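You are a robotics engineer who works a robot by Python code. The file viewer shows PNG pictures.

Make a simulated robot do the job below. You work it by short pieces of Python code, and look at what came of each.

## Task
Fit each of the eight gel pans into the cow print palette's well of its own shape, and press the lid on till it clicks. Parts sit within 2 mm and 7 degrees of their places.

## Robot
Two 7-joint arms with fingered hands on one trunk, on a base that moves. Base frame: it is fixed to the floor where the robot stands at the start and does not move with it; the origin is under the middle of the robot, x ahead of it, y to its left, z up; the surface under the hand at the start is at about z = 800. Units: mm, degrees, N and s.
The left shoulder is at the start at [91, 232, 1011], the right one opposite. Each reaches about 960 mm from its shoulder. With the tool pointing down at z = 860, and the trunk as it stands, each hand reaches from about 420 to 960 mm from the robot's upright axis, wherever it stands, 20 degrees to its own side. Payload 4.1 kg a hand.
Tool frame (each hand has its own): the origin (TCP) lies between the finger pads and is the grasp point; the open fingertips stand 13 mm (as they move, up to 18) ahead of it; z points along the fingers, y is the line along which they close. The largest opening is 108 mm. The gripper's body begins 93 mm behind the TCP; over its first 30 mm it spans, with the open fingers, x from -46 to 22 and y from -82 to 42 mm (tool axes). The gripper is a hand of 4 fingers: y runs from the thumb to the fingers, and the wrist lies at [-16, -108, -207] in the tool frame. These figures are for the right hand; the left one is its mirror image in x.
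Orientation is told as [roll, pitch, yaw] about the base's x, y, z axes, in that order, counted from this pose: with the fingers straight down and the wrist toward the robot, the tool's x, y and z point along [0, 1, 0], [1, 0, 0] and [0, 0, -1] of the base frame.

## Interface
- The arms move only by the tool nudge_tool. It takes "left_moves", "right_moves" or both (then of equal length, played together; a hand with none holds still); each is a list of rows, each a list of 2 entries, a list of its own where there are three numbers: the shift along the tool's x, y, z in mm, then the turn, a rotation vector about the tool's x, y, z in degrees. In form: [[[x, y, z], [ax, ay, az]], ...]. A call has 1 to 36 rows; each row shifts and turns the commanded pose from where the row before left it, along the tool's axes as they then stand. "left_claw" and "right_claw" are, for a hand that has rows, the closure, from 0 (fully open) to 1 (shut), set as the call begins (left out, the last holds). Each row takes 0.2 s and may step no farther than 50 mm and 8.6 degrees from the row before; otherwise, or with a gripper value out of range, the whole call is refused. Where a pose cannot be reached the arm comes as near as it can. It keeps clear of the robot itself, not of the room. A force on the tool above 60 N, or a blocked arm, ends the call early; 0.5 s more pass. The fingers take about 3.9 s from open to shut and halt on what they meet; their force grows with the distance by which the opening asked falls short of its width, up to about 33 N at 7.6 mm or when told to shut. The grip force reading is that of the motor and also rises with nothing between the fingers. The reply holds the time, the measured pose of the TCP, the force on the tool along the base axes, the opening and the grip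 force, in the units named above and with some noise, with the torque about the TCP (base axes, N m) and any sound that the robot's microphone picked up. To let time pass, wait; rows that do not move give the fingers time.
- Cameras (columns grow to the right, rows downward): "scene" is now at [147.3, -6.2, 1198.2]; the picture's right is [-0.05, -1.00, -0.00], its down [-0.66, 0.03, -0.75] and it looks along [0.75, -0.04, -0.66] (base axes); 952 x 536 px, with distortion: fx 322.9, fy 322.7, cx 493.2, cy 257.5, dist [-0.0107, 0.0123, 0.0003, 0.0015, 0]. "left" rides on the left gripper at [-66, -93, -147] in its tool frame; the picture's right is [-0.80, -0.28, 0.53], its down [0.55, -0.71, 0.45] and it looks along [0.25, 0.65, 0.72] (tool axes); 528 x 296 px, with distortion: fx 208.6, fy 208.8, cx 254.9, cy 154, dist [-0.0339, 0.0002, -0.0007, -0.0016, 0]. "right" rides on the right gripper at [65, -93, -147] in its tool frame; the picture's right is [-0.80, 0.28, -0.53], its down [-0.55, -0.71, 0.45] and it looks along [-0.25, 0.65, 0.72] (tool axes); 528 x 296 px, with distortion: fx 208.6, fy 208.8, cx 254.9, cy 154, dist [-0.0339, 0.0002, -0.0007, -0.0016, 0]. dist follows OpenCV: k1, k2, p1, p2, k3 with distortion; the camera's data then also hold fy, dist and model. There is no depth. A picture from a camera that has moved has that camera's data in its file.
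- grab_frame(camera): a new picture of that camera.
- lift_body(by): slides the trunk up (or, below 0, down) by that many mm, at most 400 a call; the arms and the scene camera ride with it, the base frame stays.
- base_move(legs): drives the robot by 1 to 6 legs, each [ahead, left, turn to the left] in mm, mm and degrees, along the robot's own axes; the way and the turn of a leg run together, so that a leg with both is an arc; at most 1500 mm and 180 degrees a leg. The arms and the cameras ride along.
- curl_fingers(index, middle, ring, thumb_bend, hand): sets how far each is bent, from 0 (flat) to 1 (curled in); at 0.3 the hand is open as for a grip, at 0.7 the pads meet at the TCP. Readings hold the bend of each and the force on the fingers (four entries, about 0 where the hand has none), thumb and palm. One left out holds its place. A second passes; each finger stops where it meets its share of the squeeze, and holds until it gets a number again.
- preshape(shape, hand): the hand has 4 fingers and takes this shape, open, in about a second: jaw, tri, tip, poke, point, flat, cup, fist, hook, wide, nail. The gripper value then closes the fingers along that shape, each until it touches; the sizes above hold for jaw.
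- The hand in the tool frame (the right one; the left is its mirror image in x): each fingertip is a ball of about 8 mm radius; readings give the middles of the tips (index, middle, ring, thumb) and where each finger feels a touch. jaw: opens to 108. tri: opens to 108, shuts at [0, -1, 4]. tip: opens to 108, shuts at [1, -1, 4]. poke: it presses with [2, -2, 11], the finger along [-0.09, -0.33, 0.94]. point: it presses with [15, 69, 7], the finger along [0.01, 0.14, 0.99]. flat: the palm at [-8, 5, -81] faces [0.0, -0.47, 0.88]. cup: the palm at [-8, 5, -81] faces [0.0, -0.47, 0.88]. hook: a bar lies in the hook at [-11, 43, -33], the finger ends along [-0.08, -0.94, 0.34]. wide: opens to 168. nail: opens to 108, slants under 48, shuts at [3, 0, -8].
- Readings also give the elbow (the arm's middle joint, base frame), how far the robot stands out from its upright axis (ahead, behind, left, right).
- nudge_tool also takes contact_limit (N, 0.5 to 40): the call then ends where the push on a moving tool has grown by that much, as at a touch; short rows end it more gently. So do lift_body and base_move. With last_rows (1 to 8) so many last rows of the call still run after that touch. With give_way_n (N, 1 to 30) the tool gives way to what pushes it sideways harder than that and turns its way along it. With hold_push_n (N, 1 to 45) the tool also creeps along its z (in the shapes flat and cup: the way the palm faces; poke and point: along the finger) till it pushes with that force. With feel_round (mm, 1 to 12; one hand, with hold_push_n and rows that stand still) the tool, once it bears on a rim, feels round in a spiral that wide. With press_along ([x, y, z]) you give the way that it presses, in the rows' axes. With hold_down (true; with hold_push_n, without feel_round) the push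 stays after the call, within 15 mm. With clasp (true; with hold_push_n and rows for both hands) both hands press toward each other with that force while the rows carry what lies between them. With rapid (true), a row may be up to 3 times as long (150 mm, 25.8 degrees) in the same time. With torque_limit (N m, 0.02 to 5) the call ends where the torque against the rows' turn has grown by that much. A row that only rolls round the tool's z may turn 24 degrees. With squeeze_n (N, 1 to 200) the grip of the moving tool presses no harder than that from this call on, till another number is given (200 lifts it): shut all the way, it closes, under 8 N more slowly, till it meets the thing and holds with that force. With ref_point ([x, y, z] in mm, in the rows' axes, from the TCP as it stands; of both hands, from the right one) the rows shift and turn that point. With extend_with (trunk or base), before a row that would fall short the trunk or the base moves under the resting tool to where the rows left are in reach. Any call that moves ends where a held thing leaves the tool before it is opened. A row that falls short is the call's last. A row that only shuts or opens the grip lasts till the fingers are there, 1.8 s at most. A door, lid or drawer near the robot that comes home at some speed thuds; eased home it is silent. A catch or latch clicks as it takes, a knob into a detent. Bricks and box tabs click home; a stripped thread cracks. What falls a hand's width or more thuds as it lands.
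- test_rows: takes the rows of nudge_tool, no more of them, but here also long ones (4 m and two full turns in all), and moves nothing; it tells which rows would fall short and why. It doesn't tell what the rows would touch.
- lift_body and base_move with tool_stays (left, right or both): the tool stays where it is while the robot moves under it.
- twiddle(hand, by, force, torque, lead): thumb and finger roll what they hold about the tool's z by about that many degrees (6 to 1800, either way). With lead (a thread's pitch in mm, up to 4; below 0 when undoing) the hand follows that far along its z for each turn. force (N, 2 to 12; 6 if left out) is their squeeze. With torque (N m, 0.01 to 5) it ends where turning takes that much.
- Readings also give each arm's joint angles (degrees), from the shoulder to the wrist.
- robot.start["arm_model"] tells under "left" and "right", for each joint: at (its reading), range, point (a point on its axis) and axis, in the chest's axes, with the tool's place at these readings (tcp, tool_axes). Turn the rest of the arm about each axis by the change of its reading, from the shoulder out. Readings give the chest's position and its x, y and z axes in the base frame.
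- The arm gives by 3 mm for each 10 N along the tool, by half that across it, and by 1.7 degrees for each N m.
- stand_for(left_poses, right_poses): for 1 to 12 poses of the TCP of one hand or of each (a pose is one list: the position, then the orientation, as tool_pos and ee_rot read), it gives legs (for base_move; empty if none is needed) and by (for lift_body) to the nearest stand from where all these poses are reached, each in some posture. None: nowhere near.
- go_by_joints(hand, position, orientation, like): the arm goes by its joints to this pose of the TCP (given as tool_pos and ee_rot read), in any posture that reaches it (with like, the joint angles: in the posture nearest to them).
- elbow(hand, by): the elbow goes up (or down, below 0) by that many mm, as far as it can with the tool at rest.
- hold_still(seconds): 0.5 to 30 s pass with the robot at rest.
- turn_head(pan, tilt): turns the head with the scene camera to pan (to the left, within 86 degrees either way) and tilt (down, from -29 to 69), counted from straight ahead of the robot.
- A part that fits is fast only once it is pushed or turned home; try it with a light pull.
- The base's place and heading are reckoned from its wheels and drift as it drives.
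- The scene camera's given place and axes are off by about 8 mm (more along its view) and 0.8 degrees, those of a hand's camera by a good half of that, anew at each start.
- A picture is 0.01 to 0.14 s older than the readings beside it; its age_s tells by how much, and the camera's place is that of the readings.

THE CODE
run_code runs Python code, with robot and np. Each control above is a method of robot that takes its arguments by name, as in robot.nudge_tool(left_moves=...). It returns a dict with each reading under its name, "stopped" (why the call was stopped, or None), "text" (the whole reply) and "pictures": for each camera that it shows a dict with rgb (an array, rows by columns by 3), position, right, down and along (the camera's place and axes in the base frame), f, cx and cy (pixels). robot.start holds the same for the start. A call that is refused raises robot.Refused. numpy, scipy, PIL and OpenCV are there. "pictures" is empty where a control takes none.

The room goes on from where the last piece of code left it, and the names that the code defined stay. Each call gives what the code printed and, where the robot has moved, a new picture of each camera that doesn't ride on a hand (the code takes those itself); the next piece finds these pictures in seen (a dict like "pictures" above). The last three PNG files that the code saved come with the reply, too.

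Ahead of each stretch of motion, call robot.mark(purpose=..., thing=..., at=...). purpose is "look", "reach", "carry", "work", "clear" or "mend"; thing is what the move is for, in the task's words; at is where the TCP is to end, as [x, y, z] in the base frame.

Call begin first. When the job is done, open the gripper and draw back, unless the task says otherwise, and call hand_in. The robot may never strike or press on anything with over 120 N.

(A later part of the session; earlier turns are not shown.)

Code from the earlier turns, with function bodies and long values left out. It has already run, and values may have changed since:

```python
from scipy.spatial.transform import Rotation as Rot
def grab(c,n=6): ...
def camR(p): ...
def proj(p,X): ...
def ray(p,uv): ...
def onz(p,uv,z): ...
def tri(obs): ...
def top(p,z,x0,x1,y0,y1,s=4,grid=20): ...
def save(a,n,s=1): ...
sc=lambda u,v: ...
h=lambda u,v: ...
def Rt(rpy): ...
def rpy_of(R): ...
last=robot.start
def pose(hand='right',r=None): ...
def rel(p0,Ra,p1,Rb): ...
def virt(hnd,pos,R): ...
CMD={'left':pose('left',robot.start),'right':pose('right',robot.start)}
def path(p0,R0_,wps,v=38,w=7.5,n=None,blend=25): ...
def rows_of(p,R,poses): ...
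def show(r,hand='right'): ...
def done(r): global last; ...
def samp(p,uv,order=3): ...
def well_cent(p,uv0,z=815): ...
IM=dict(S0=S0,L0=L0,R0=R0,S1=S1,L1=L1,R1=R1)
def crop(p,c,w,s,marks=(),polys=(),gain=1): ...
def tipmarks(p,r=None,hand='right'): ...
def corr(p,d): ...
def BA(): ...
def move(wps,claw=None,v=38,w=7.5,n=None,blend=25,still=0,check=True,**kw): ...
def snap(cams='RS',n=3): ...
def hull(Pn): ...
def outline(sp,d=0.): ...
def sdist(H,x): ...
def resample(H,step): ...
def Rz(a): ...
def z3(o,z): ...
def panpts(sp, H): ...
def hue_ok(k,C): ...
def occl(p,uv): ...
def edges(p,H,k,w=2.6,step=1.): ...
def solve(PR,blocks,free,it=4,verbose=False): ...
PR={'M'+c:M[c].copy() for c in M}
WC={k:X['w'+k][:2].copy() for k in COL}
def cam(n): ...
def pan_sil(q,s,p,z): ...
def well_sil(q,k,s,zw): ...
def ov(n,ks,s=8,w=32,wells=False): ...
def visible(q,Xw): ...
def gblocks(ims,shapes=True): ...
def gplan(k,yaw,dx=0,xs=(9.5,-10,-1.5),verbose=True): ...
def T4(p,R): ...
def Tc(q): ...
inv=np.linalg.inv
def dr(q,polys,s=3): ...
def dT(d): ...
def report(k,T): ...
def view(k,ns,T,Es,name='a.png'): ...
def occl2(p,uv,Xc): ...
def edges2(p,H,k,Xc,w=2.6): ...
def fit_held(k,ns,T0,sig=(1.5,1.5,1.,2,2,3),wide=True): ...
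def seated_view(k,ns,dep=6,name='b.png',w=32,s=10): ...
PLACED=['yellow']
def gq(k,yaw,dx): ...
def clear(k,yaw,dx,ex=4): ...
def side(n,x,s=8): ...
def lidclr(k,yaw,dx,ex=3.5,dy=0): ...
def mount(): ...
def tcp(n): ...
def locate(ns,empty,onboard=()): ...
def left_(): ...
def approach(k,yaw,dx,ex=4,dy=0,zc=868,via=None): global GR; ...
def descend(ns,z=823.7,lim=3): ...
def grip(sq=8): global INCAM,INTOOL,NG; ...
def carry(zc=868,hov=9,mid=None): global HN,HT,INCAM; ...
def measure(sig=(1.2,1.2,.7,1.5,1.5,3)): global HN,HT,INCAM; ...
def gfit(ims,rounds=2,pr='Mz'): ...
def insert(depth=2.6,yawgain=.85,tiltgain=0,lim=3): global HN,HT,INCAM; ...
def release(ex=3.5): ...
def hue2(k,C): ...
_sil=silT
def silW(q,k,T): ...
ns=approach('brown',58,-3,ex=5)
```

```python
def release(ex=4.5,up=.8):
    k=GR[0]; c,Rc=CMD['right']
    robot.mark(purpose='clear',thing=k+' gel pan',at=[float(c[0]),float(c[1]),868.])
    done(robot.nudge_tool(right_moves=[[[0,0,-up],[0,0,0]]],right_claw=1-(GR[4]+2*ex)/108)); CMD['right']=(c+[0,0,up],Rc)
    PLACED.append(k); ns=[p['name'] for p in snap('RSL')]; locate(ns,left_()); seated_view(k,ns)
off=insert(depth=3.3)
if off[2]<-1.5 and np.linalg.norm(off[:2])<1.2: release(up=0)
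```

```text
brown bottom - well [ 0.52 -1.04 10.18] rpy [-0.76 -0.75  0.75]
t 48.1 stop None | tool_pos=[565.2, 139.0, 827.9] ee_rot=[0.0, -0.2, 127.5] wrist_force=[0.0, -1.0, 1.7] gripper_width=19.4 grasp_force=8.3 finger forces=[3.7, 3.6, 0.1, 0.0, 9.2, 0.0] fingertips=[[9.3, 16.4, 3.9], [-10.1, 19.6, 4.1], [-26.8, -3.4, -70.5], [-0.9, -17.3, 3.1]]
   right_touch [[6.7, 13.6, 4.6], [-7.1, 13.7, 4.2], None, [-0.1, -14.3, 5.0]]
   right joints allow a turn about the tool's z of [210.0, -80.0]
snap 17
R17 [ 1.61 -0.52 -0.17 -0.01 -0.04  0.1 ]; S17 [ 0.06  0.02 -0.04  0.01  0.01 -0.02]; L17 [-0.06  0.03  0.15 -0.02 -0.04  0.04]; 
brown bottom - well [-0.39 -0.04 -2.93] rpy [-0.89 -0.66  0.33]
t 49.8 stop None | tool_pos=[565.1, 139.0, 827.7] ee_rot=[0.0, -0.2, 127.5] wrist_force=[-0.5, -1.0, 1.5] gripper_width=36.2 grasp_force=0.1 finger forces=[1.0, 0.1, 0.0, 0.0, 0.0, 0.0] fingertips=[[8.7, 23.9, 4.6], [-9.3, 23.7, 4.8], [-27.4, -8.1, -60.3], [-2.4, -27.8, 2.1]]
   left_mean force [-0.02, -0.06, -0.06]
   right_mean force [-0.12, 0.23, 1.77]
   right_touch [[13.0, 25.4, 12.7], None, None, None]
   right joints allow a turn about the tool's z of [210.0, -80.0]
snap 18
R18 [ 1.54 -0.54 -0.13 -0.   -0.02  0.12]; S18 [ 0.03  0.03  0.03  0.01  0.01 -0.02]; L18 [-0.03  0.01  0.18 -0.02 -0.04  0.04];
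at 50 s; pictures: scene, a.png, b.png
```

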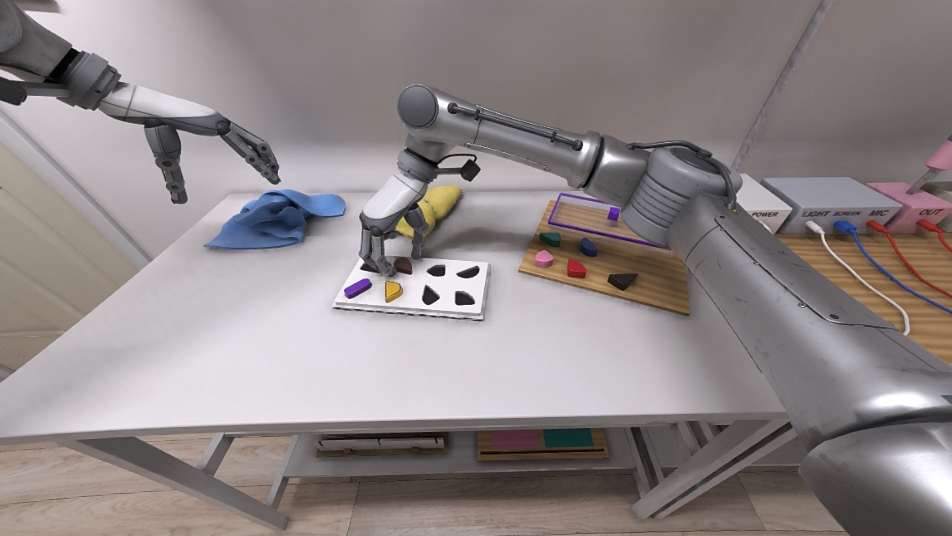

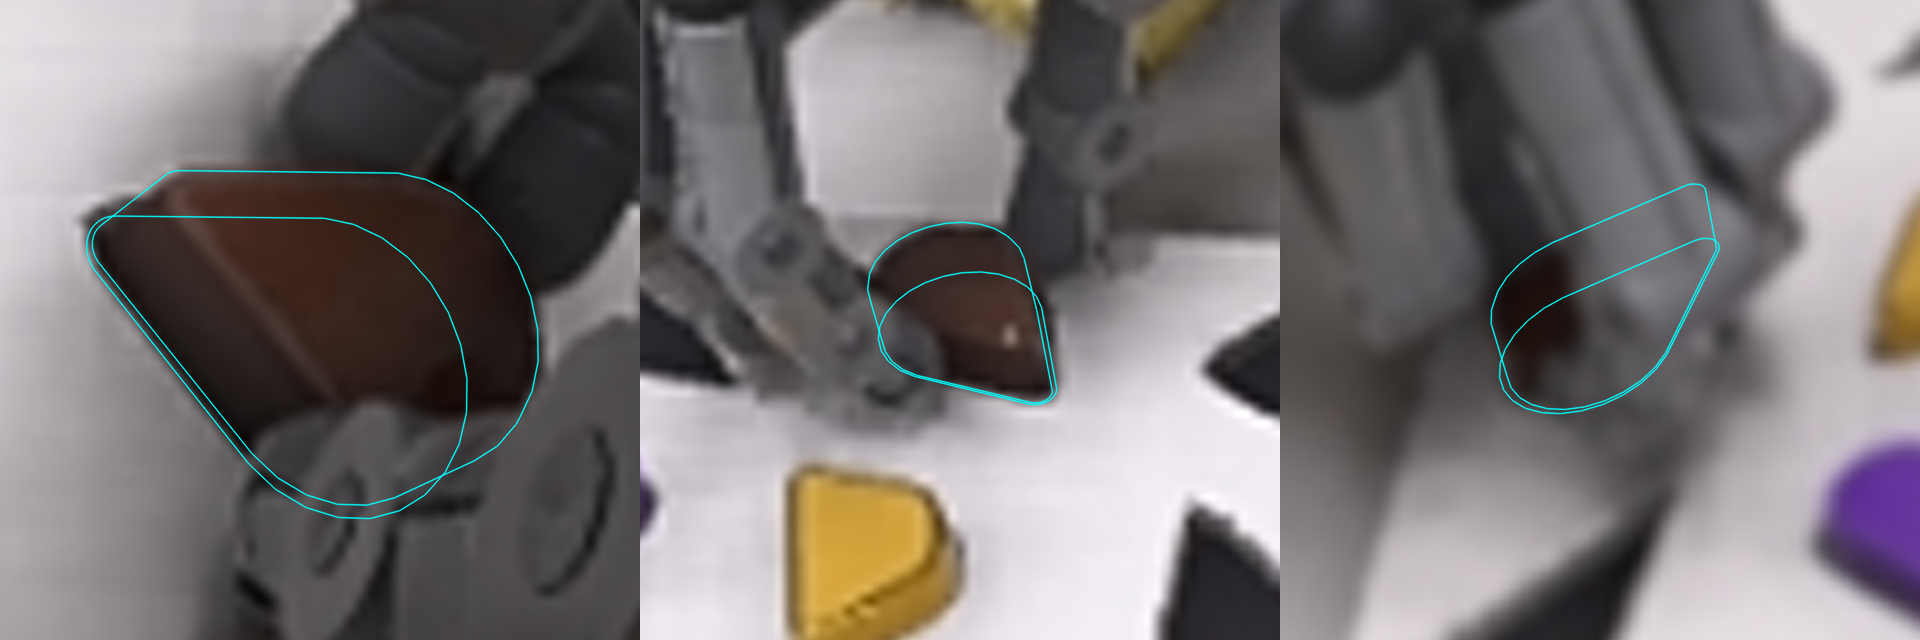

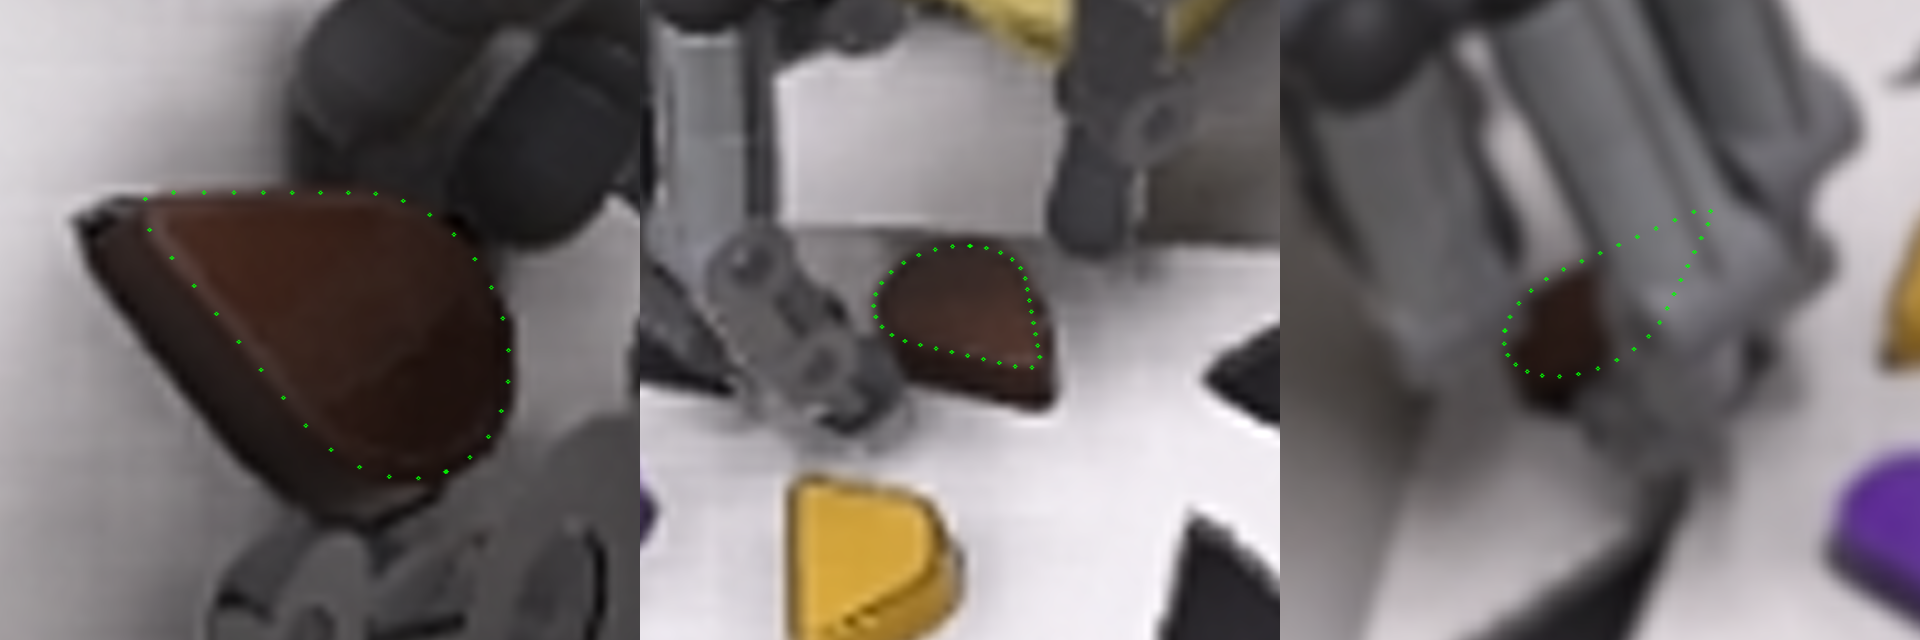

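```python
USE=[n for n in IM if n[1:] in('0','1','2','3','5','7','8','10','14','16','18')]
gfit(USE)
for a in [(165,-2),(170,-2),(170,-3),(175,-3),(180,-3),(180,-4)]: print(a,*[x.round(1) for x in gq('black',*a)])
clear('black',173,-2.7)
ns=approach('black',173,-2.7,ex=5.5)
save(ov(ns[0],['black'],10,36),'a.png'); print(last['right_joint angles'],last['right_elbow'])
```

```text
886.5 826.4 823.9 823.5 
DL18 [-0.03  0.03  0.13 -0.02 -0.03  0.01]
DR18 [ 0.92 -0.21 -0.09 -0.05  0.05  0.08]
DS18 [ 0.03  0.01  0.07  0.    0.01 -0.01]
Mleft [ 1.69  8.88  7.36 -0.39 -0.02 -0.03]
Mright [-3.15  1.04  3.45 -0.26 -0.54 -0.63]
Mscene [-3.04 -0.99 -4.05 -0.07 -0.04 -0.64]
z [823.66  16.08]
zw [812.68   0.88]
(165, -2) [ 17.8  16.  -15.5] [ 42.1 -35.2 -16. ]
(170, -2) [ 16.6  16.1 -15.5] [ 49.2 -40.2 -11. ]
(170, -3) [ 17.7  15.3 -15.2] [ 48.4 -40.2 -11. ]
(175, -3) [ 16.7  15.4 -15.5] [ 44.2 -45.2  -6. ]
(180, -3) [ 16.   15.7 -15.8] [ 39.2 -50.2  -1. ]
(180, -4) [ 16.8  14.5 -15.7] [ 39.2 -50.2  -1. ]
black 173 118 w 20 pick {} place {} every row is in reach
black 173 -2.7 ys [ 18.3  16.7 -16.4] normals [ 45. -43.  -8.] width 19.5
t 53.1 stop None | tool_pos=[516.3, -235.1, 845.9] ee_rot=[-0.1, 0.2, 173.0] wrist_force=[-0.2, 0.6, -0.4] gripper_width=29.9 grasp_force=0.0 finger forces=[0.0, 0.1, 0.0, 0.0, 0.0, 0.0] fingertips=[[9.2, 22.9, 5.2], [-10.4, 23.3, 4.5], [-27.4, -8.1, -60.3], [-1.2, -24.6, 3.5]]
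   right joints allow a turn about the tool's z of [140.0, -80.0]
snap 19
R19 [ 0.17  0.86 -0.35 -0.07  0.2  -0.09]; S19 [ 0.06 -0.01  0.15 -0.   -0.01 -0.01]; 
tcp err [ 0.64 -1.53  0.41] [ -0.07   0.18 172.99]
[83.3, 62.1, -65.8, 104.2, 134.4, -107.5, -105.5] [382.9, -478.9, 1056.5]
at 53 s; pictures: scene, r.png, a.png
```

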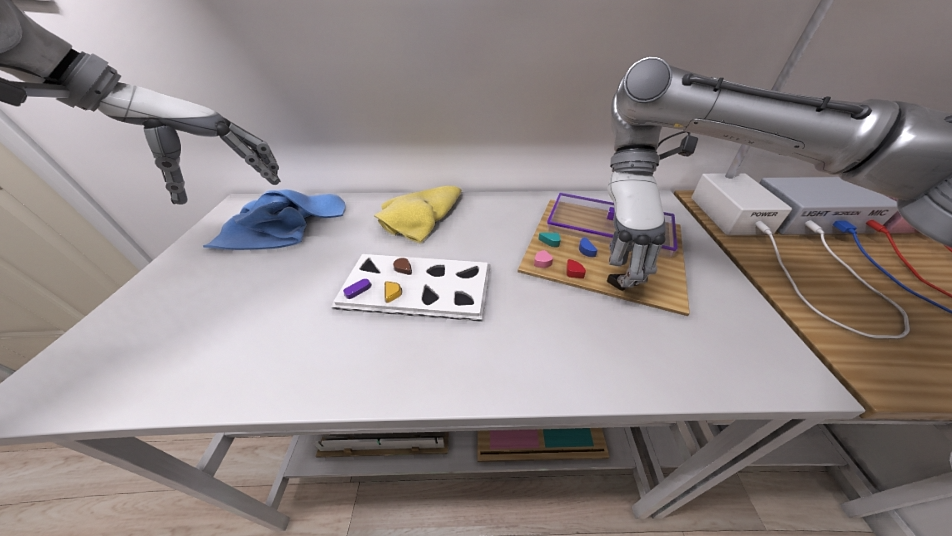

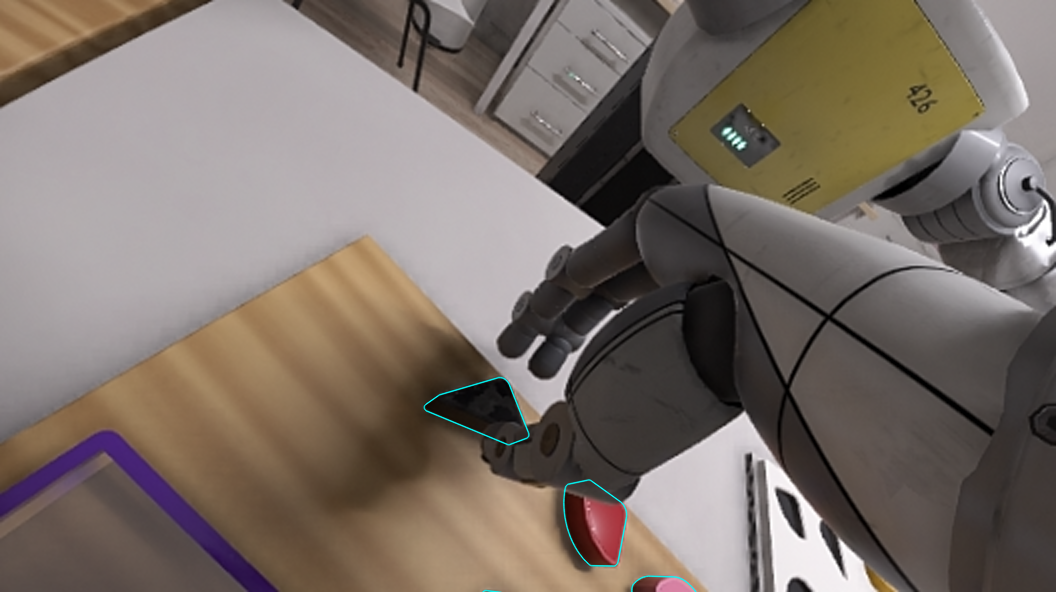

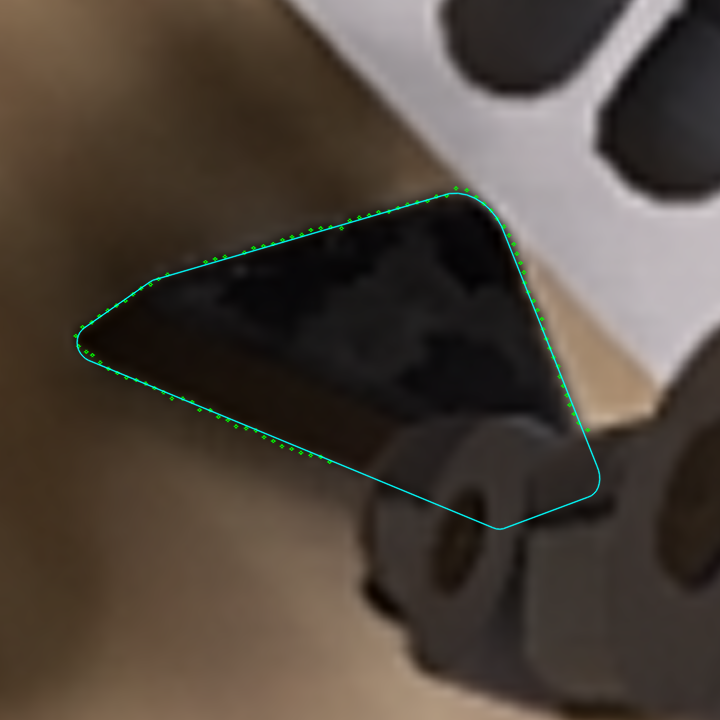

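```python
def descend(ns,dz=1.1,lim=None,adj=(0,0)):
    k,yaw,dx,dy,wd=GR; c,Rc=CMD['right']; e=tcp(ns[0])[:3,3]-c; tg=np.r_[c[:2],PR['z'][0]+dz]-e+Rc@[*adj,0]
    kw=dict(contact_limit=lim) if lim else {}
    r=move([(tg,Rc)],v=5 if lim else 10,check=False,**kw)
    if r['stopped']: CMD['right']=(np.r_[tg[:2],r['right_tool_pos'][2]-e[2]],Rc)
    return r
r=descend(ns,adj=(.7,0))
grip(7)
```

```text
t 54.5 stop None | tool_pos=[513.7, -234.6, 824.6] ee_rot=[-0.1, 0.2, 173.0] wrist_force=[-1.4, -0.1, 0.1] gripper_width=29.9 grasp_force=0.1 finger forces=[0.0, 0.0, 0.0, 0.0, 0.0, 0.0] fingertips=[[9.2, 22.9, 5.2], [-10.4, 23.3, 4.5], [-27.4, -8.1, -60.3], [-1.2, -24.6, 3.5]]
   right joints allow a turn about the tool's z of [140.0, -80.0]
t 56.7 stop None | tool_pos=[513.7, -234.1, 824.2] ee_rot=[-0.1, 0.2, 173.0] wrist_force=[0.5, -0.2, 0.6] gripper_width=15.5 grasp_force=7.0 finger forces=[3.4, 3.7, 0.0, 0.0, 6.8, 0.1] fingertips=[[9.3, 14.2, 4.9], [-9.9, 13.8, 4.0], [-27.0, -5.0, -69.3], [0.1, -17.8, 2.7]]
   left_mean force [0.01, 0.12, 0.22]
   right_mean force [-0.18, 0.0, 0.07]
   right_touch [[5.0, 9.9, 4.8], [-6.7, 9.9, 4.6], None, [-0.1, -12.2, 3.6]]
   right joints allow a turn about the tool's z of [140.0, -80.0]
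snap 20
R20 [-0.05  0.04  0.3  -0.01 -0.    0.04]; S20 [ 0.04 -0.02  0.13  0.   -0.01 -0.01]; 
held d [-0.61 -0.5   0.23  0.16  0.06 -1.35] +- [0.49 0.56 0.33 1.44 1.36 1.31] [14, 18]
at 57 s; pictures: scene, a.png
```

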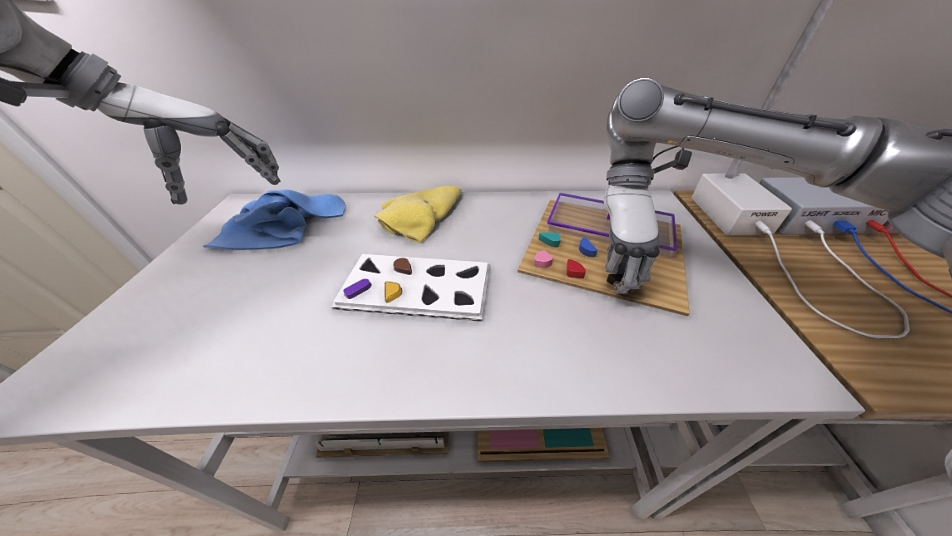

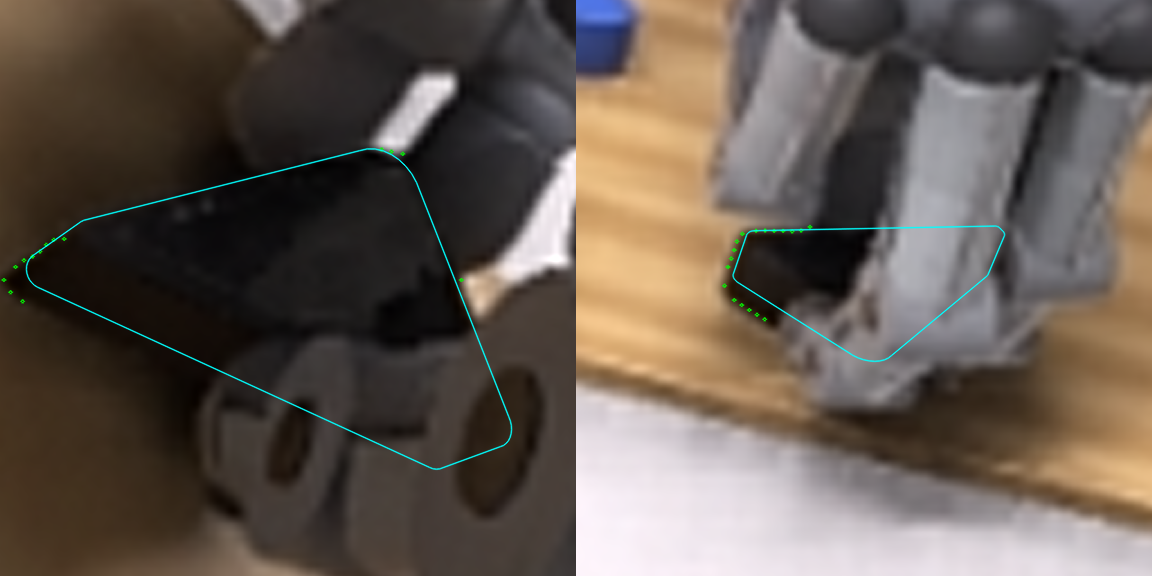

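```python
def silT(q,k,T): return silW(q,k,T) if T[1,3]>-30 else _sil(q,k,T)
k='black'; Tp=T4([*PR['p'+k][:2],PR['z'][0]],Rz(PR['p'+k][2]))
T,Es=fit_held(k,NG,Tp,sig=(2,2,.4,1.5,1.5,4)); INCAM=inv(Tc(cam(NG[0])))@T; INTOOL=inv(tcp(NG[0]))@T
save(np.hstack([crop(cam(n),proj(cam(n),T[:3,3]-[0,0,8]),36,9,Es.get(n,()),[silT(cam(n),k,T)],2) for n in NG]),'c.png')
carry()
```

```text
held d [-0.29 -0.11  0.01  0.61 -0.18 -2.22] +- [0.3  0.34 0.3  1.42 1.18 0.75] [20, 22]
t 60.3 stop None | tool_pos=[567.9, 201.0, 839.3] ee_rot=[0.3, 0.0, 120.0] wrist_force=[0.1, 0.3, -0.9] gripper_width=14.3 grasp_force=7.1 finger forces=[3.1, 3.8, 0.0, 0.1, 6.5, 0.0] fingertips=[[9.3, 14.2, 4.9], [-9.9, 13.8, 4.0], [-26.6, -5.0, -70.8], [0.1, -17.8, 2.7]]
   right_touch [[4.2, 10.3, 5.2], [-6.4, 9.8, 3.4], None, [0.5, -10.6, 2.6]]
   right joints allow a turn about the tool's z of [50.0, -40.0]
snap 21
R21 [ 0.11  0.03 -1.1  -0.06 -0.05 -0.04]; S21 [ 0.02 -0.06  0.09  0.   -0.   -0.02]; L21 [-0.04  0.1   0.1  -0.02 -0.02  0.01]; 
black bottom - well [-1.02  0.18  9.64] rpy [0.7  0.12 0.23]
held d [-0.54 -0.89  0.58 -0.55 -0.32  0.88] +- [0.27 0.33 0.42 1.22 1.1  0.7 ] [36, 22, 10]
black bottom - well [-1.47 -0.87 10.22] rpy [ 0.15 -0.2   1.11]
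at 60 s; pictures: scene, c.png, a.png, r.png
```

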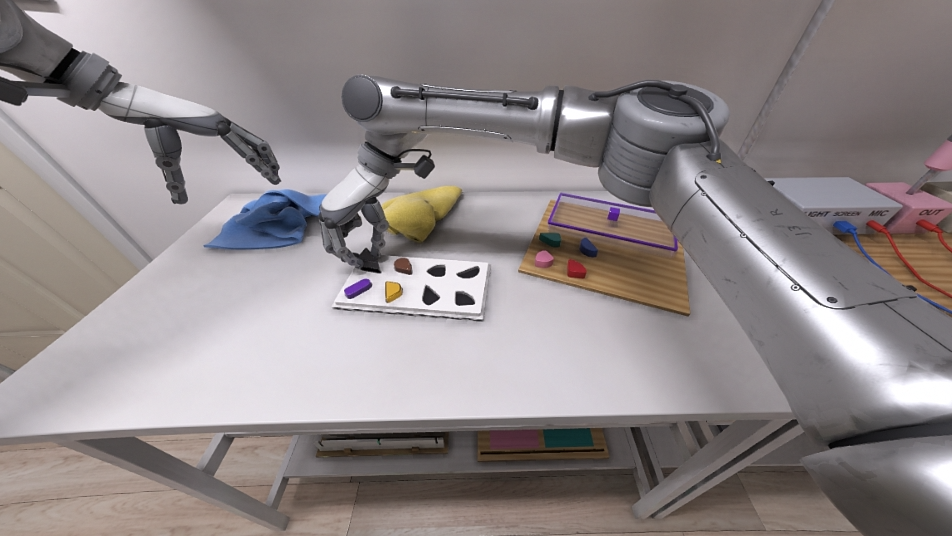

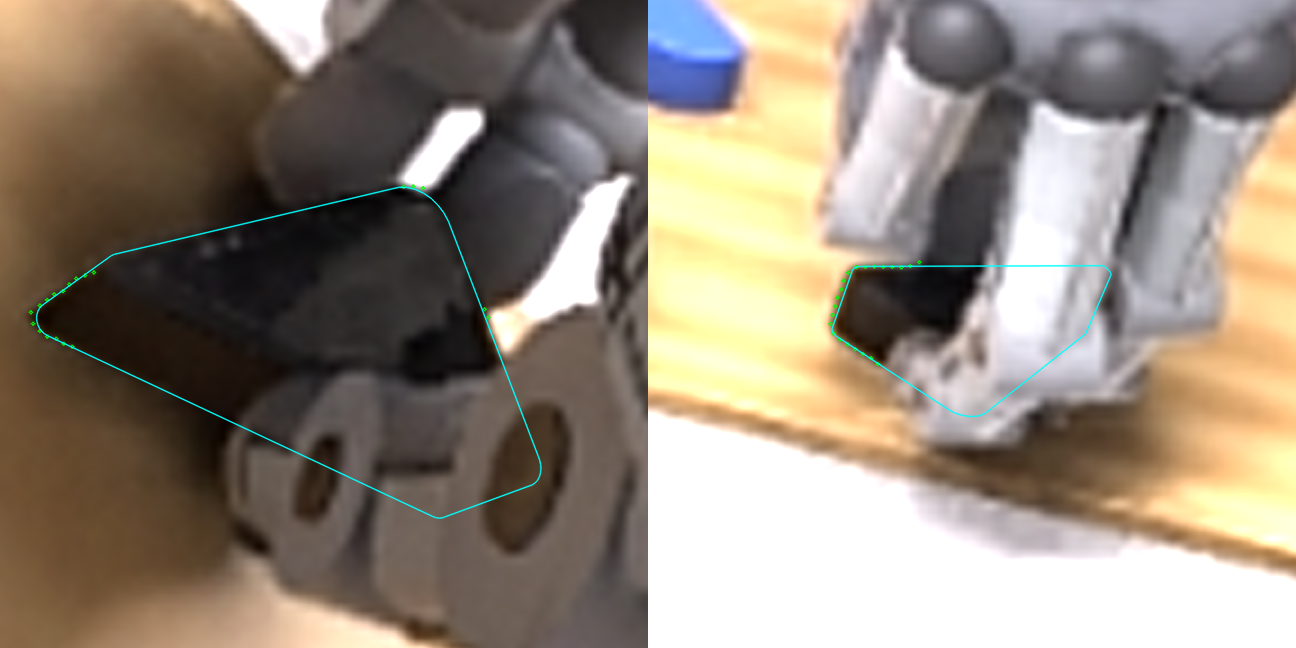

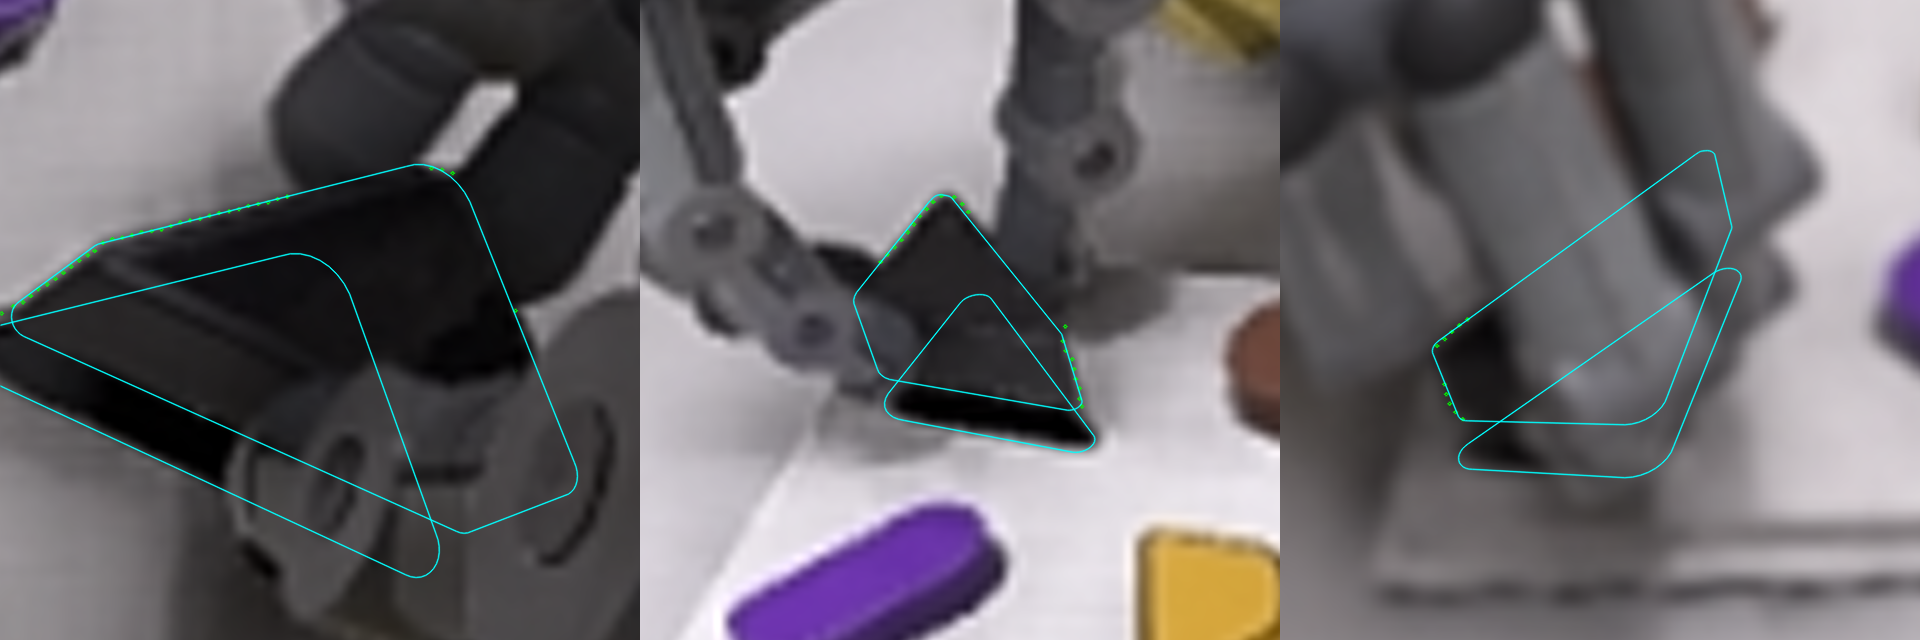

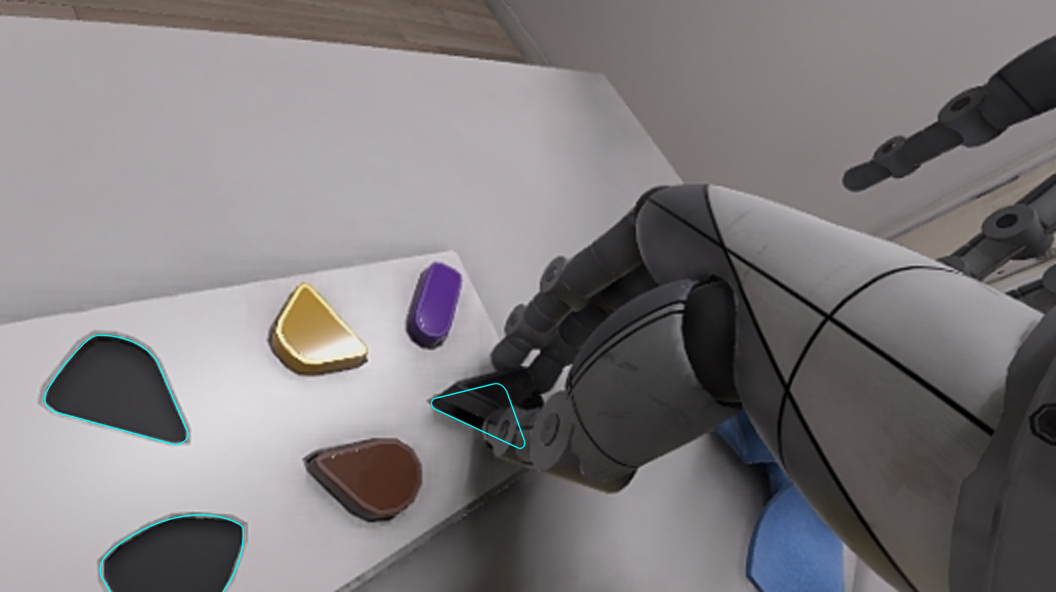

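```python
_h3=hue2
def hue2(k,C):
    if k=='black': return (C.max(1)<62)&(C.max(1)>17)&(C[:,0]-C[:,2]<19)
    return _h3(k,C)
T0=Tc(cam(HN[0]))@INCAM
HT,Es=fit_held(k,HN,T0,sig=(1,1,.7,1.5,1.5,2),wide=False); report(k,HT)
save(np.hstack([crop(cam(n),proj(cam(n),HT[:3,3]-[0,0,13]),36,9,Es.get(n,()),[silT(cam(n),k,HT),well_sil(cam(n),k,PR['s'+k],PR['zw'])],2.2) for n in HN]),'a.png')
```

```text
held d [-0.46 -0.67  0.36 -0.58 -0.12  0.64] +- [0.23 0.3  0.31 1.07 0.84 0.69] [47, 39, 8]
black bottom - well [-1.44 -0.67  9.99] rpy [0.12 0.   0.87]
at 60 s; pictures: a.png
```

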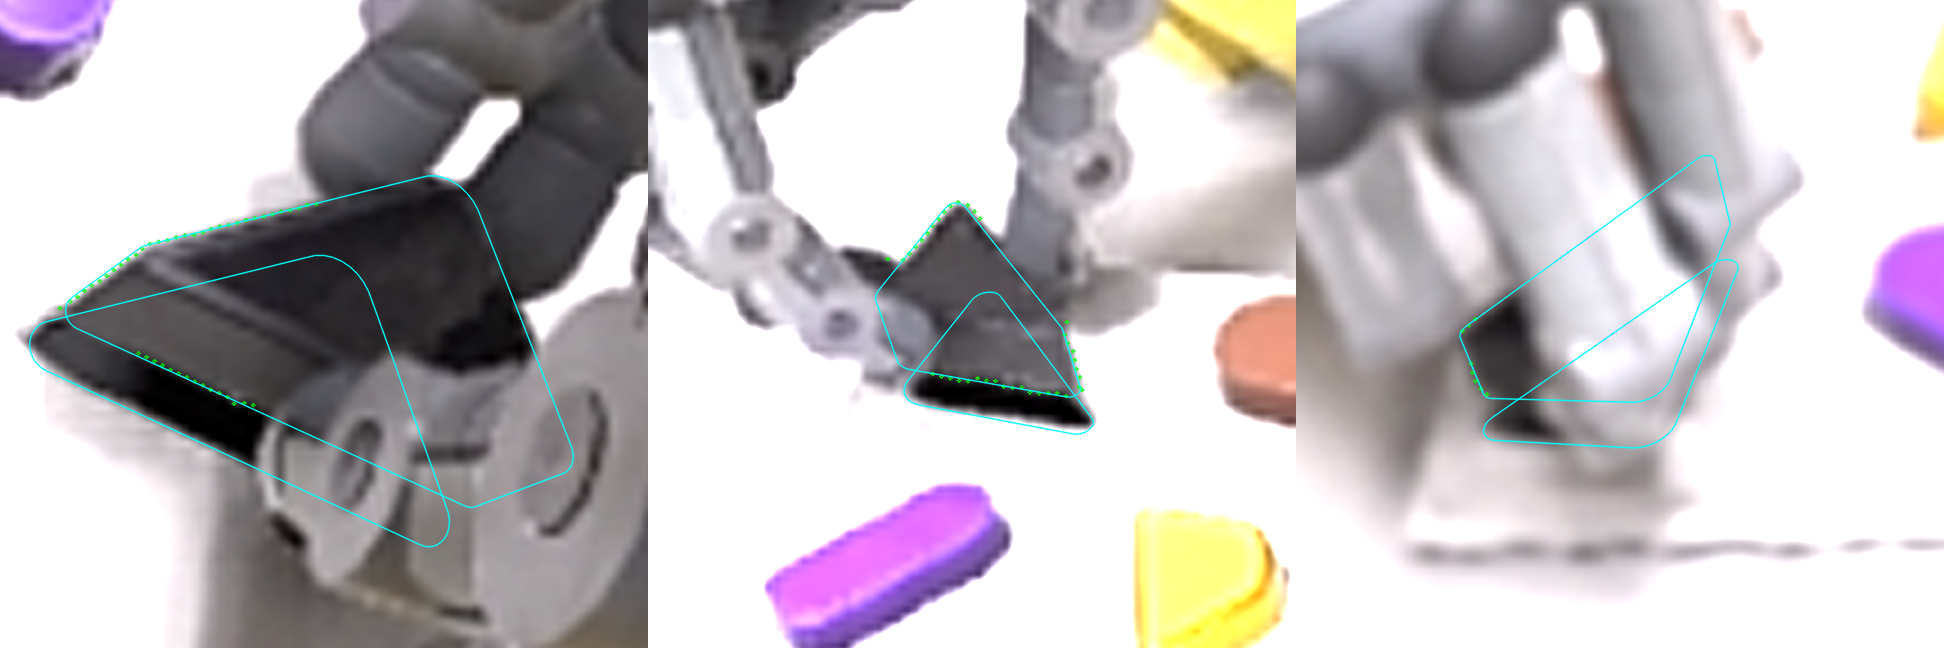

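```python
off=insert(depth=2.8)
if off[2]<-1.2 and np.linalg.norm(off[:2])<1.0: release(up=0)
```

```text
black bottom - well [-1.44 -0.67  9.99] rpy [0.12 0.   0.87]
t 61.7 stop None | tool_pos=[568.7, 200.2, 827.3] ee_rot=[0.1, 0.1, 119.2] wrist_force=[-0.6, -0.2, 1.5] gripper_width=14.3 grasp_force=6.8 finger forces=[3.5, 3.9, 0.1, 0.0, 6.5, 0.0] fingertips=[[9.3, 14.2, 4.9], [-9.9, 13.8, 4.0], [-26.6, -5.0, -70.8], [0.1, -17.8, 2.7]]
   right_touch [[4.4, 9.5, 5.5], [-5.8, 10.0, 4.7], None, [-0.1, -10.9, 3.3]]
   right joints allow a turn about the tool's z of [40.0, -40.0]
snap 22
R22 [ 0.68 -1.4  -0.24  0.01  0.05  0.06]; S22 [-0.02 -0.03  0.13  0.    0.   -0.01]; L22 [-0.04  0.12  0.1  -0.02 -0.02  0.  ]; 
black bottom - well [ 0.64 -0.11 -1.38] rpy [ 0.12 -0.17 -0.05]
t 63.4 stop None | tool_pos=[568.9, 200.2, 826.8] ee_rot=[0.1, 0.1, 119.2] wrist_force=[-0.4, 0.0, 0.2] gripper_width=28.7 grasp_force=0.2 finger forces=[0.1, 0.0, 0.0, 0.1, 0.4, 0.0] fingertips=[[9.5, 23.0, 4.2], [-10.2, 22.1, 5.5], [-27.7, -7.1, -60.0], [-0.3, -23.1, 2.9]]
   left_mean force [0.18, 0.19, -0.01]
   right_mean force [-0.33, -0.13, 0.8]
   right_touch [None, None, None, [2.2, -27.4, 13.1]]
   right joints allow a turn about the tool's z of [40.0, -40.0]
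snap 23
R23 [ 0.69 -1.39 -0.19  0.02  0.04  0.05]; S23 [-0.01 -0.03  0.13 -0.    0.   -0.02]; L23 [-0.03  0.07  0.09 -0.01 -0.02  0.01];
at 63 s; pictures: scene, a.png, b.png
```

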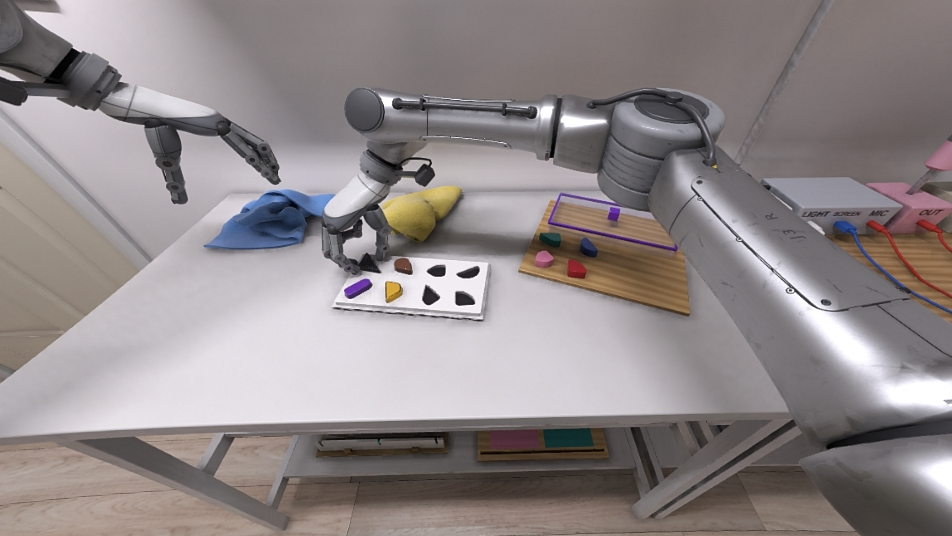

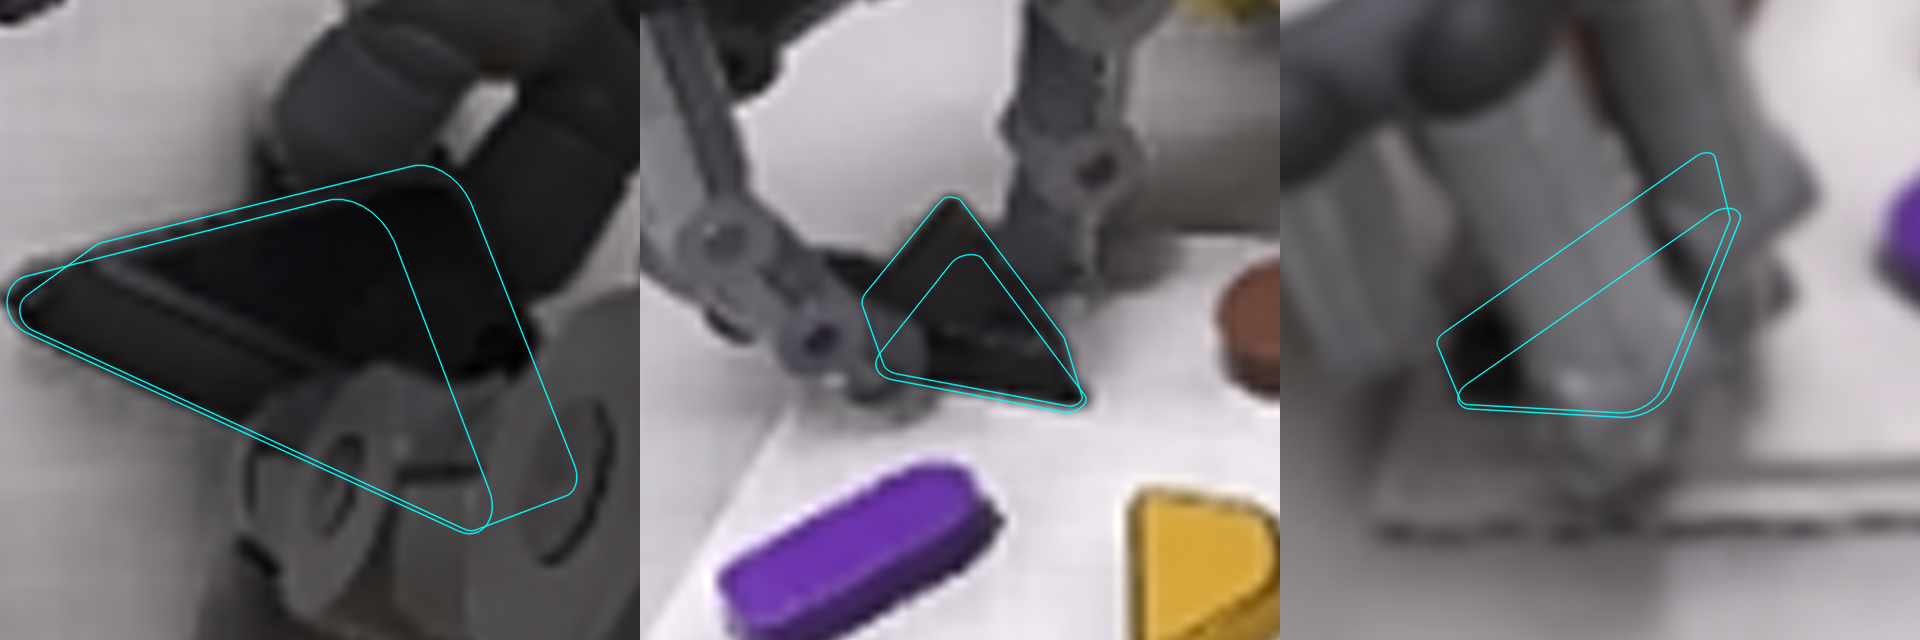

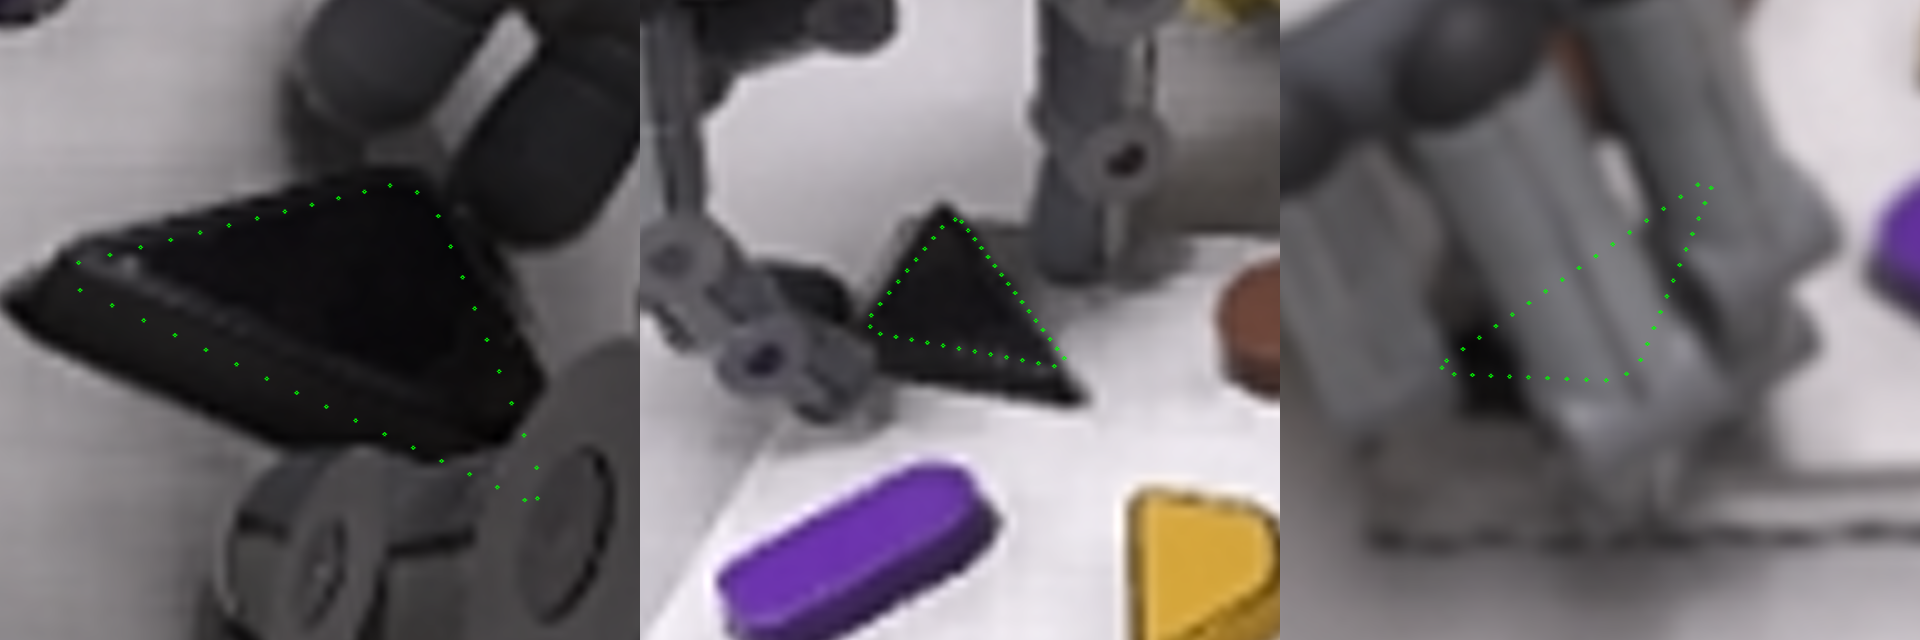

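```python
ns=['R23','S23','L23']; Tt=tcp('R23'); xt=Tt[:3,0]; yt=Tt[:3,1]
T0=T4([*(WC[k]+yt[:2]*1),PR['zw'][0]+PR['z'][1]-3.5],Rot.from_rotvec(np.radians(6)*xt).as_matrix()); print(T0[:3,2]@yt)
T,Es=fit_held(k,ns,T0,sig=(2,2,2,6,6,3)); off,e=report(k,T); print(off@xt,off@yt,np.degrees(Rot.from_matrix(T[:3,:3]).as_rotvec())@Tt[:3,:3])
print('corners top z',(z3(PR['s'+k].reshape(-1,4)[:,:2],0)@T[:3,:3].T+T[:3,3]))
save(np.hstack([crop(cam(n),proj(cam(n),T[:3,3]-[0,0,7]),36,9,Es.get(n,()),[silT(cam(n),k,T)],2.2) for n in ns]),'a.png')
```

```text
0.10260263985180483
held d [-1.45 -0.8   0.2   1.86 -5.46  0.72] +- [0.3  0.33 0.44 1.38 1.77 0.59] [53, 60, 10]
black bottom - well [ 0.4  -0.84 -3.1 ] rpy [-3.49 -8.32  1.28]
0.05495332521035179 -0.9193647535171756 [ 7.04 -5.63 -1.  ]
corners top z [[587.41 204.05 828.18]
 [563.45 207.22 824.46]
 [551.88 176.69 824.53]]
at 63 s; pictures: a.png
```

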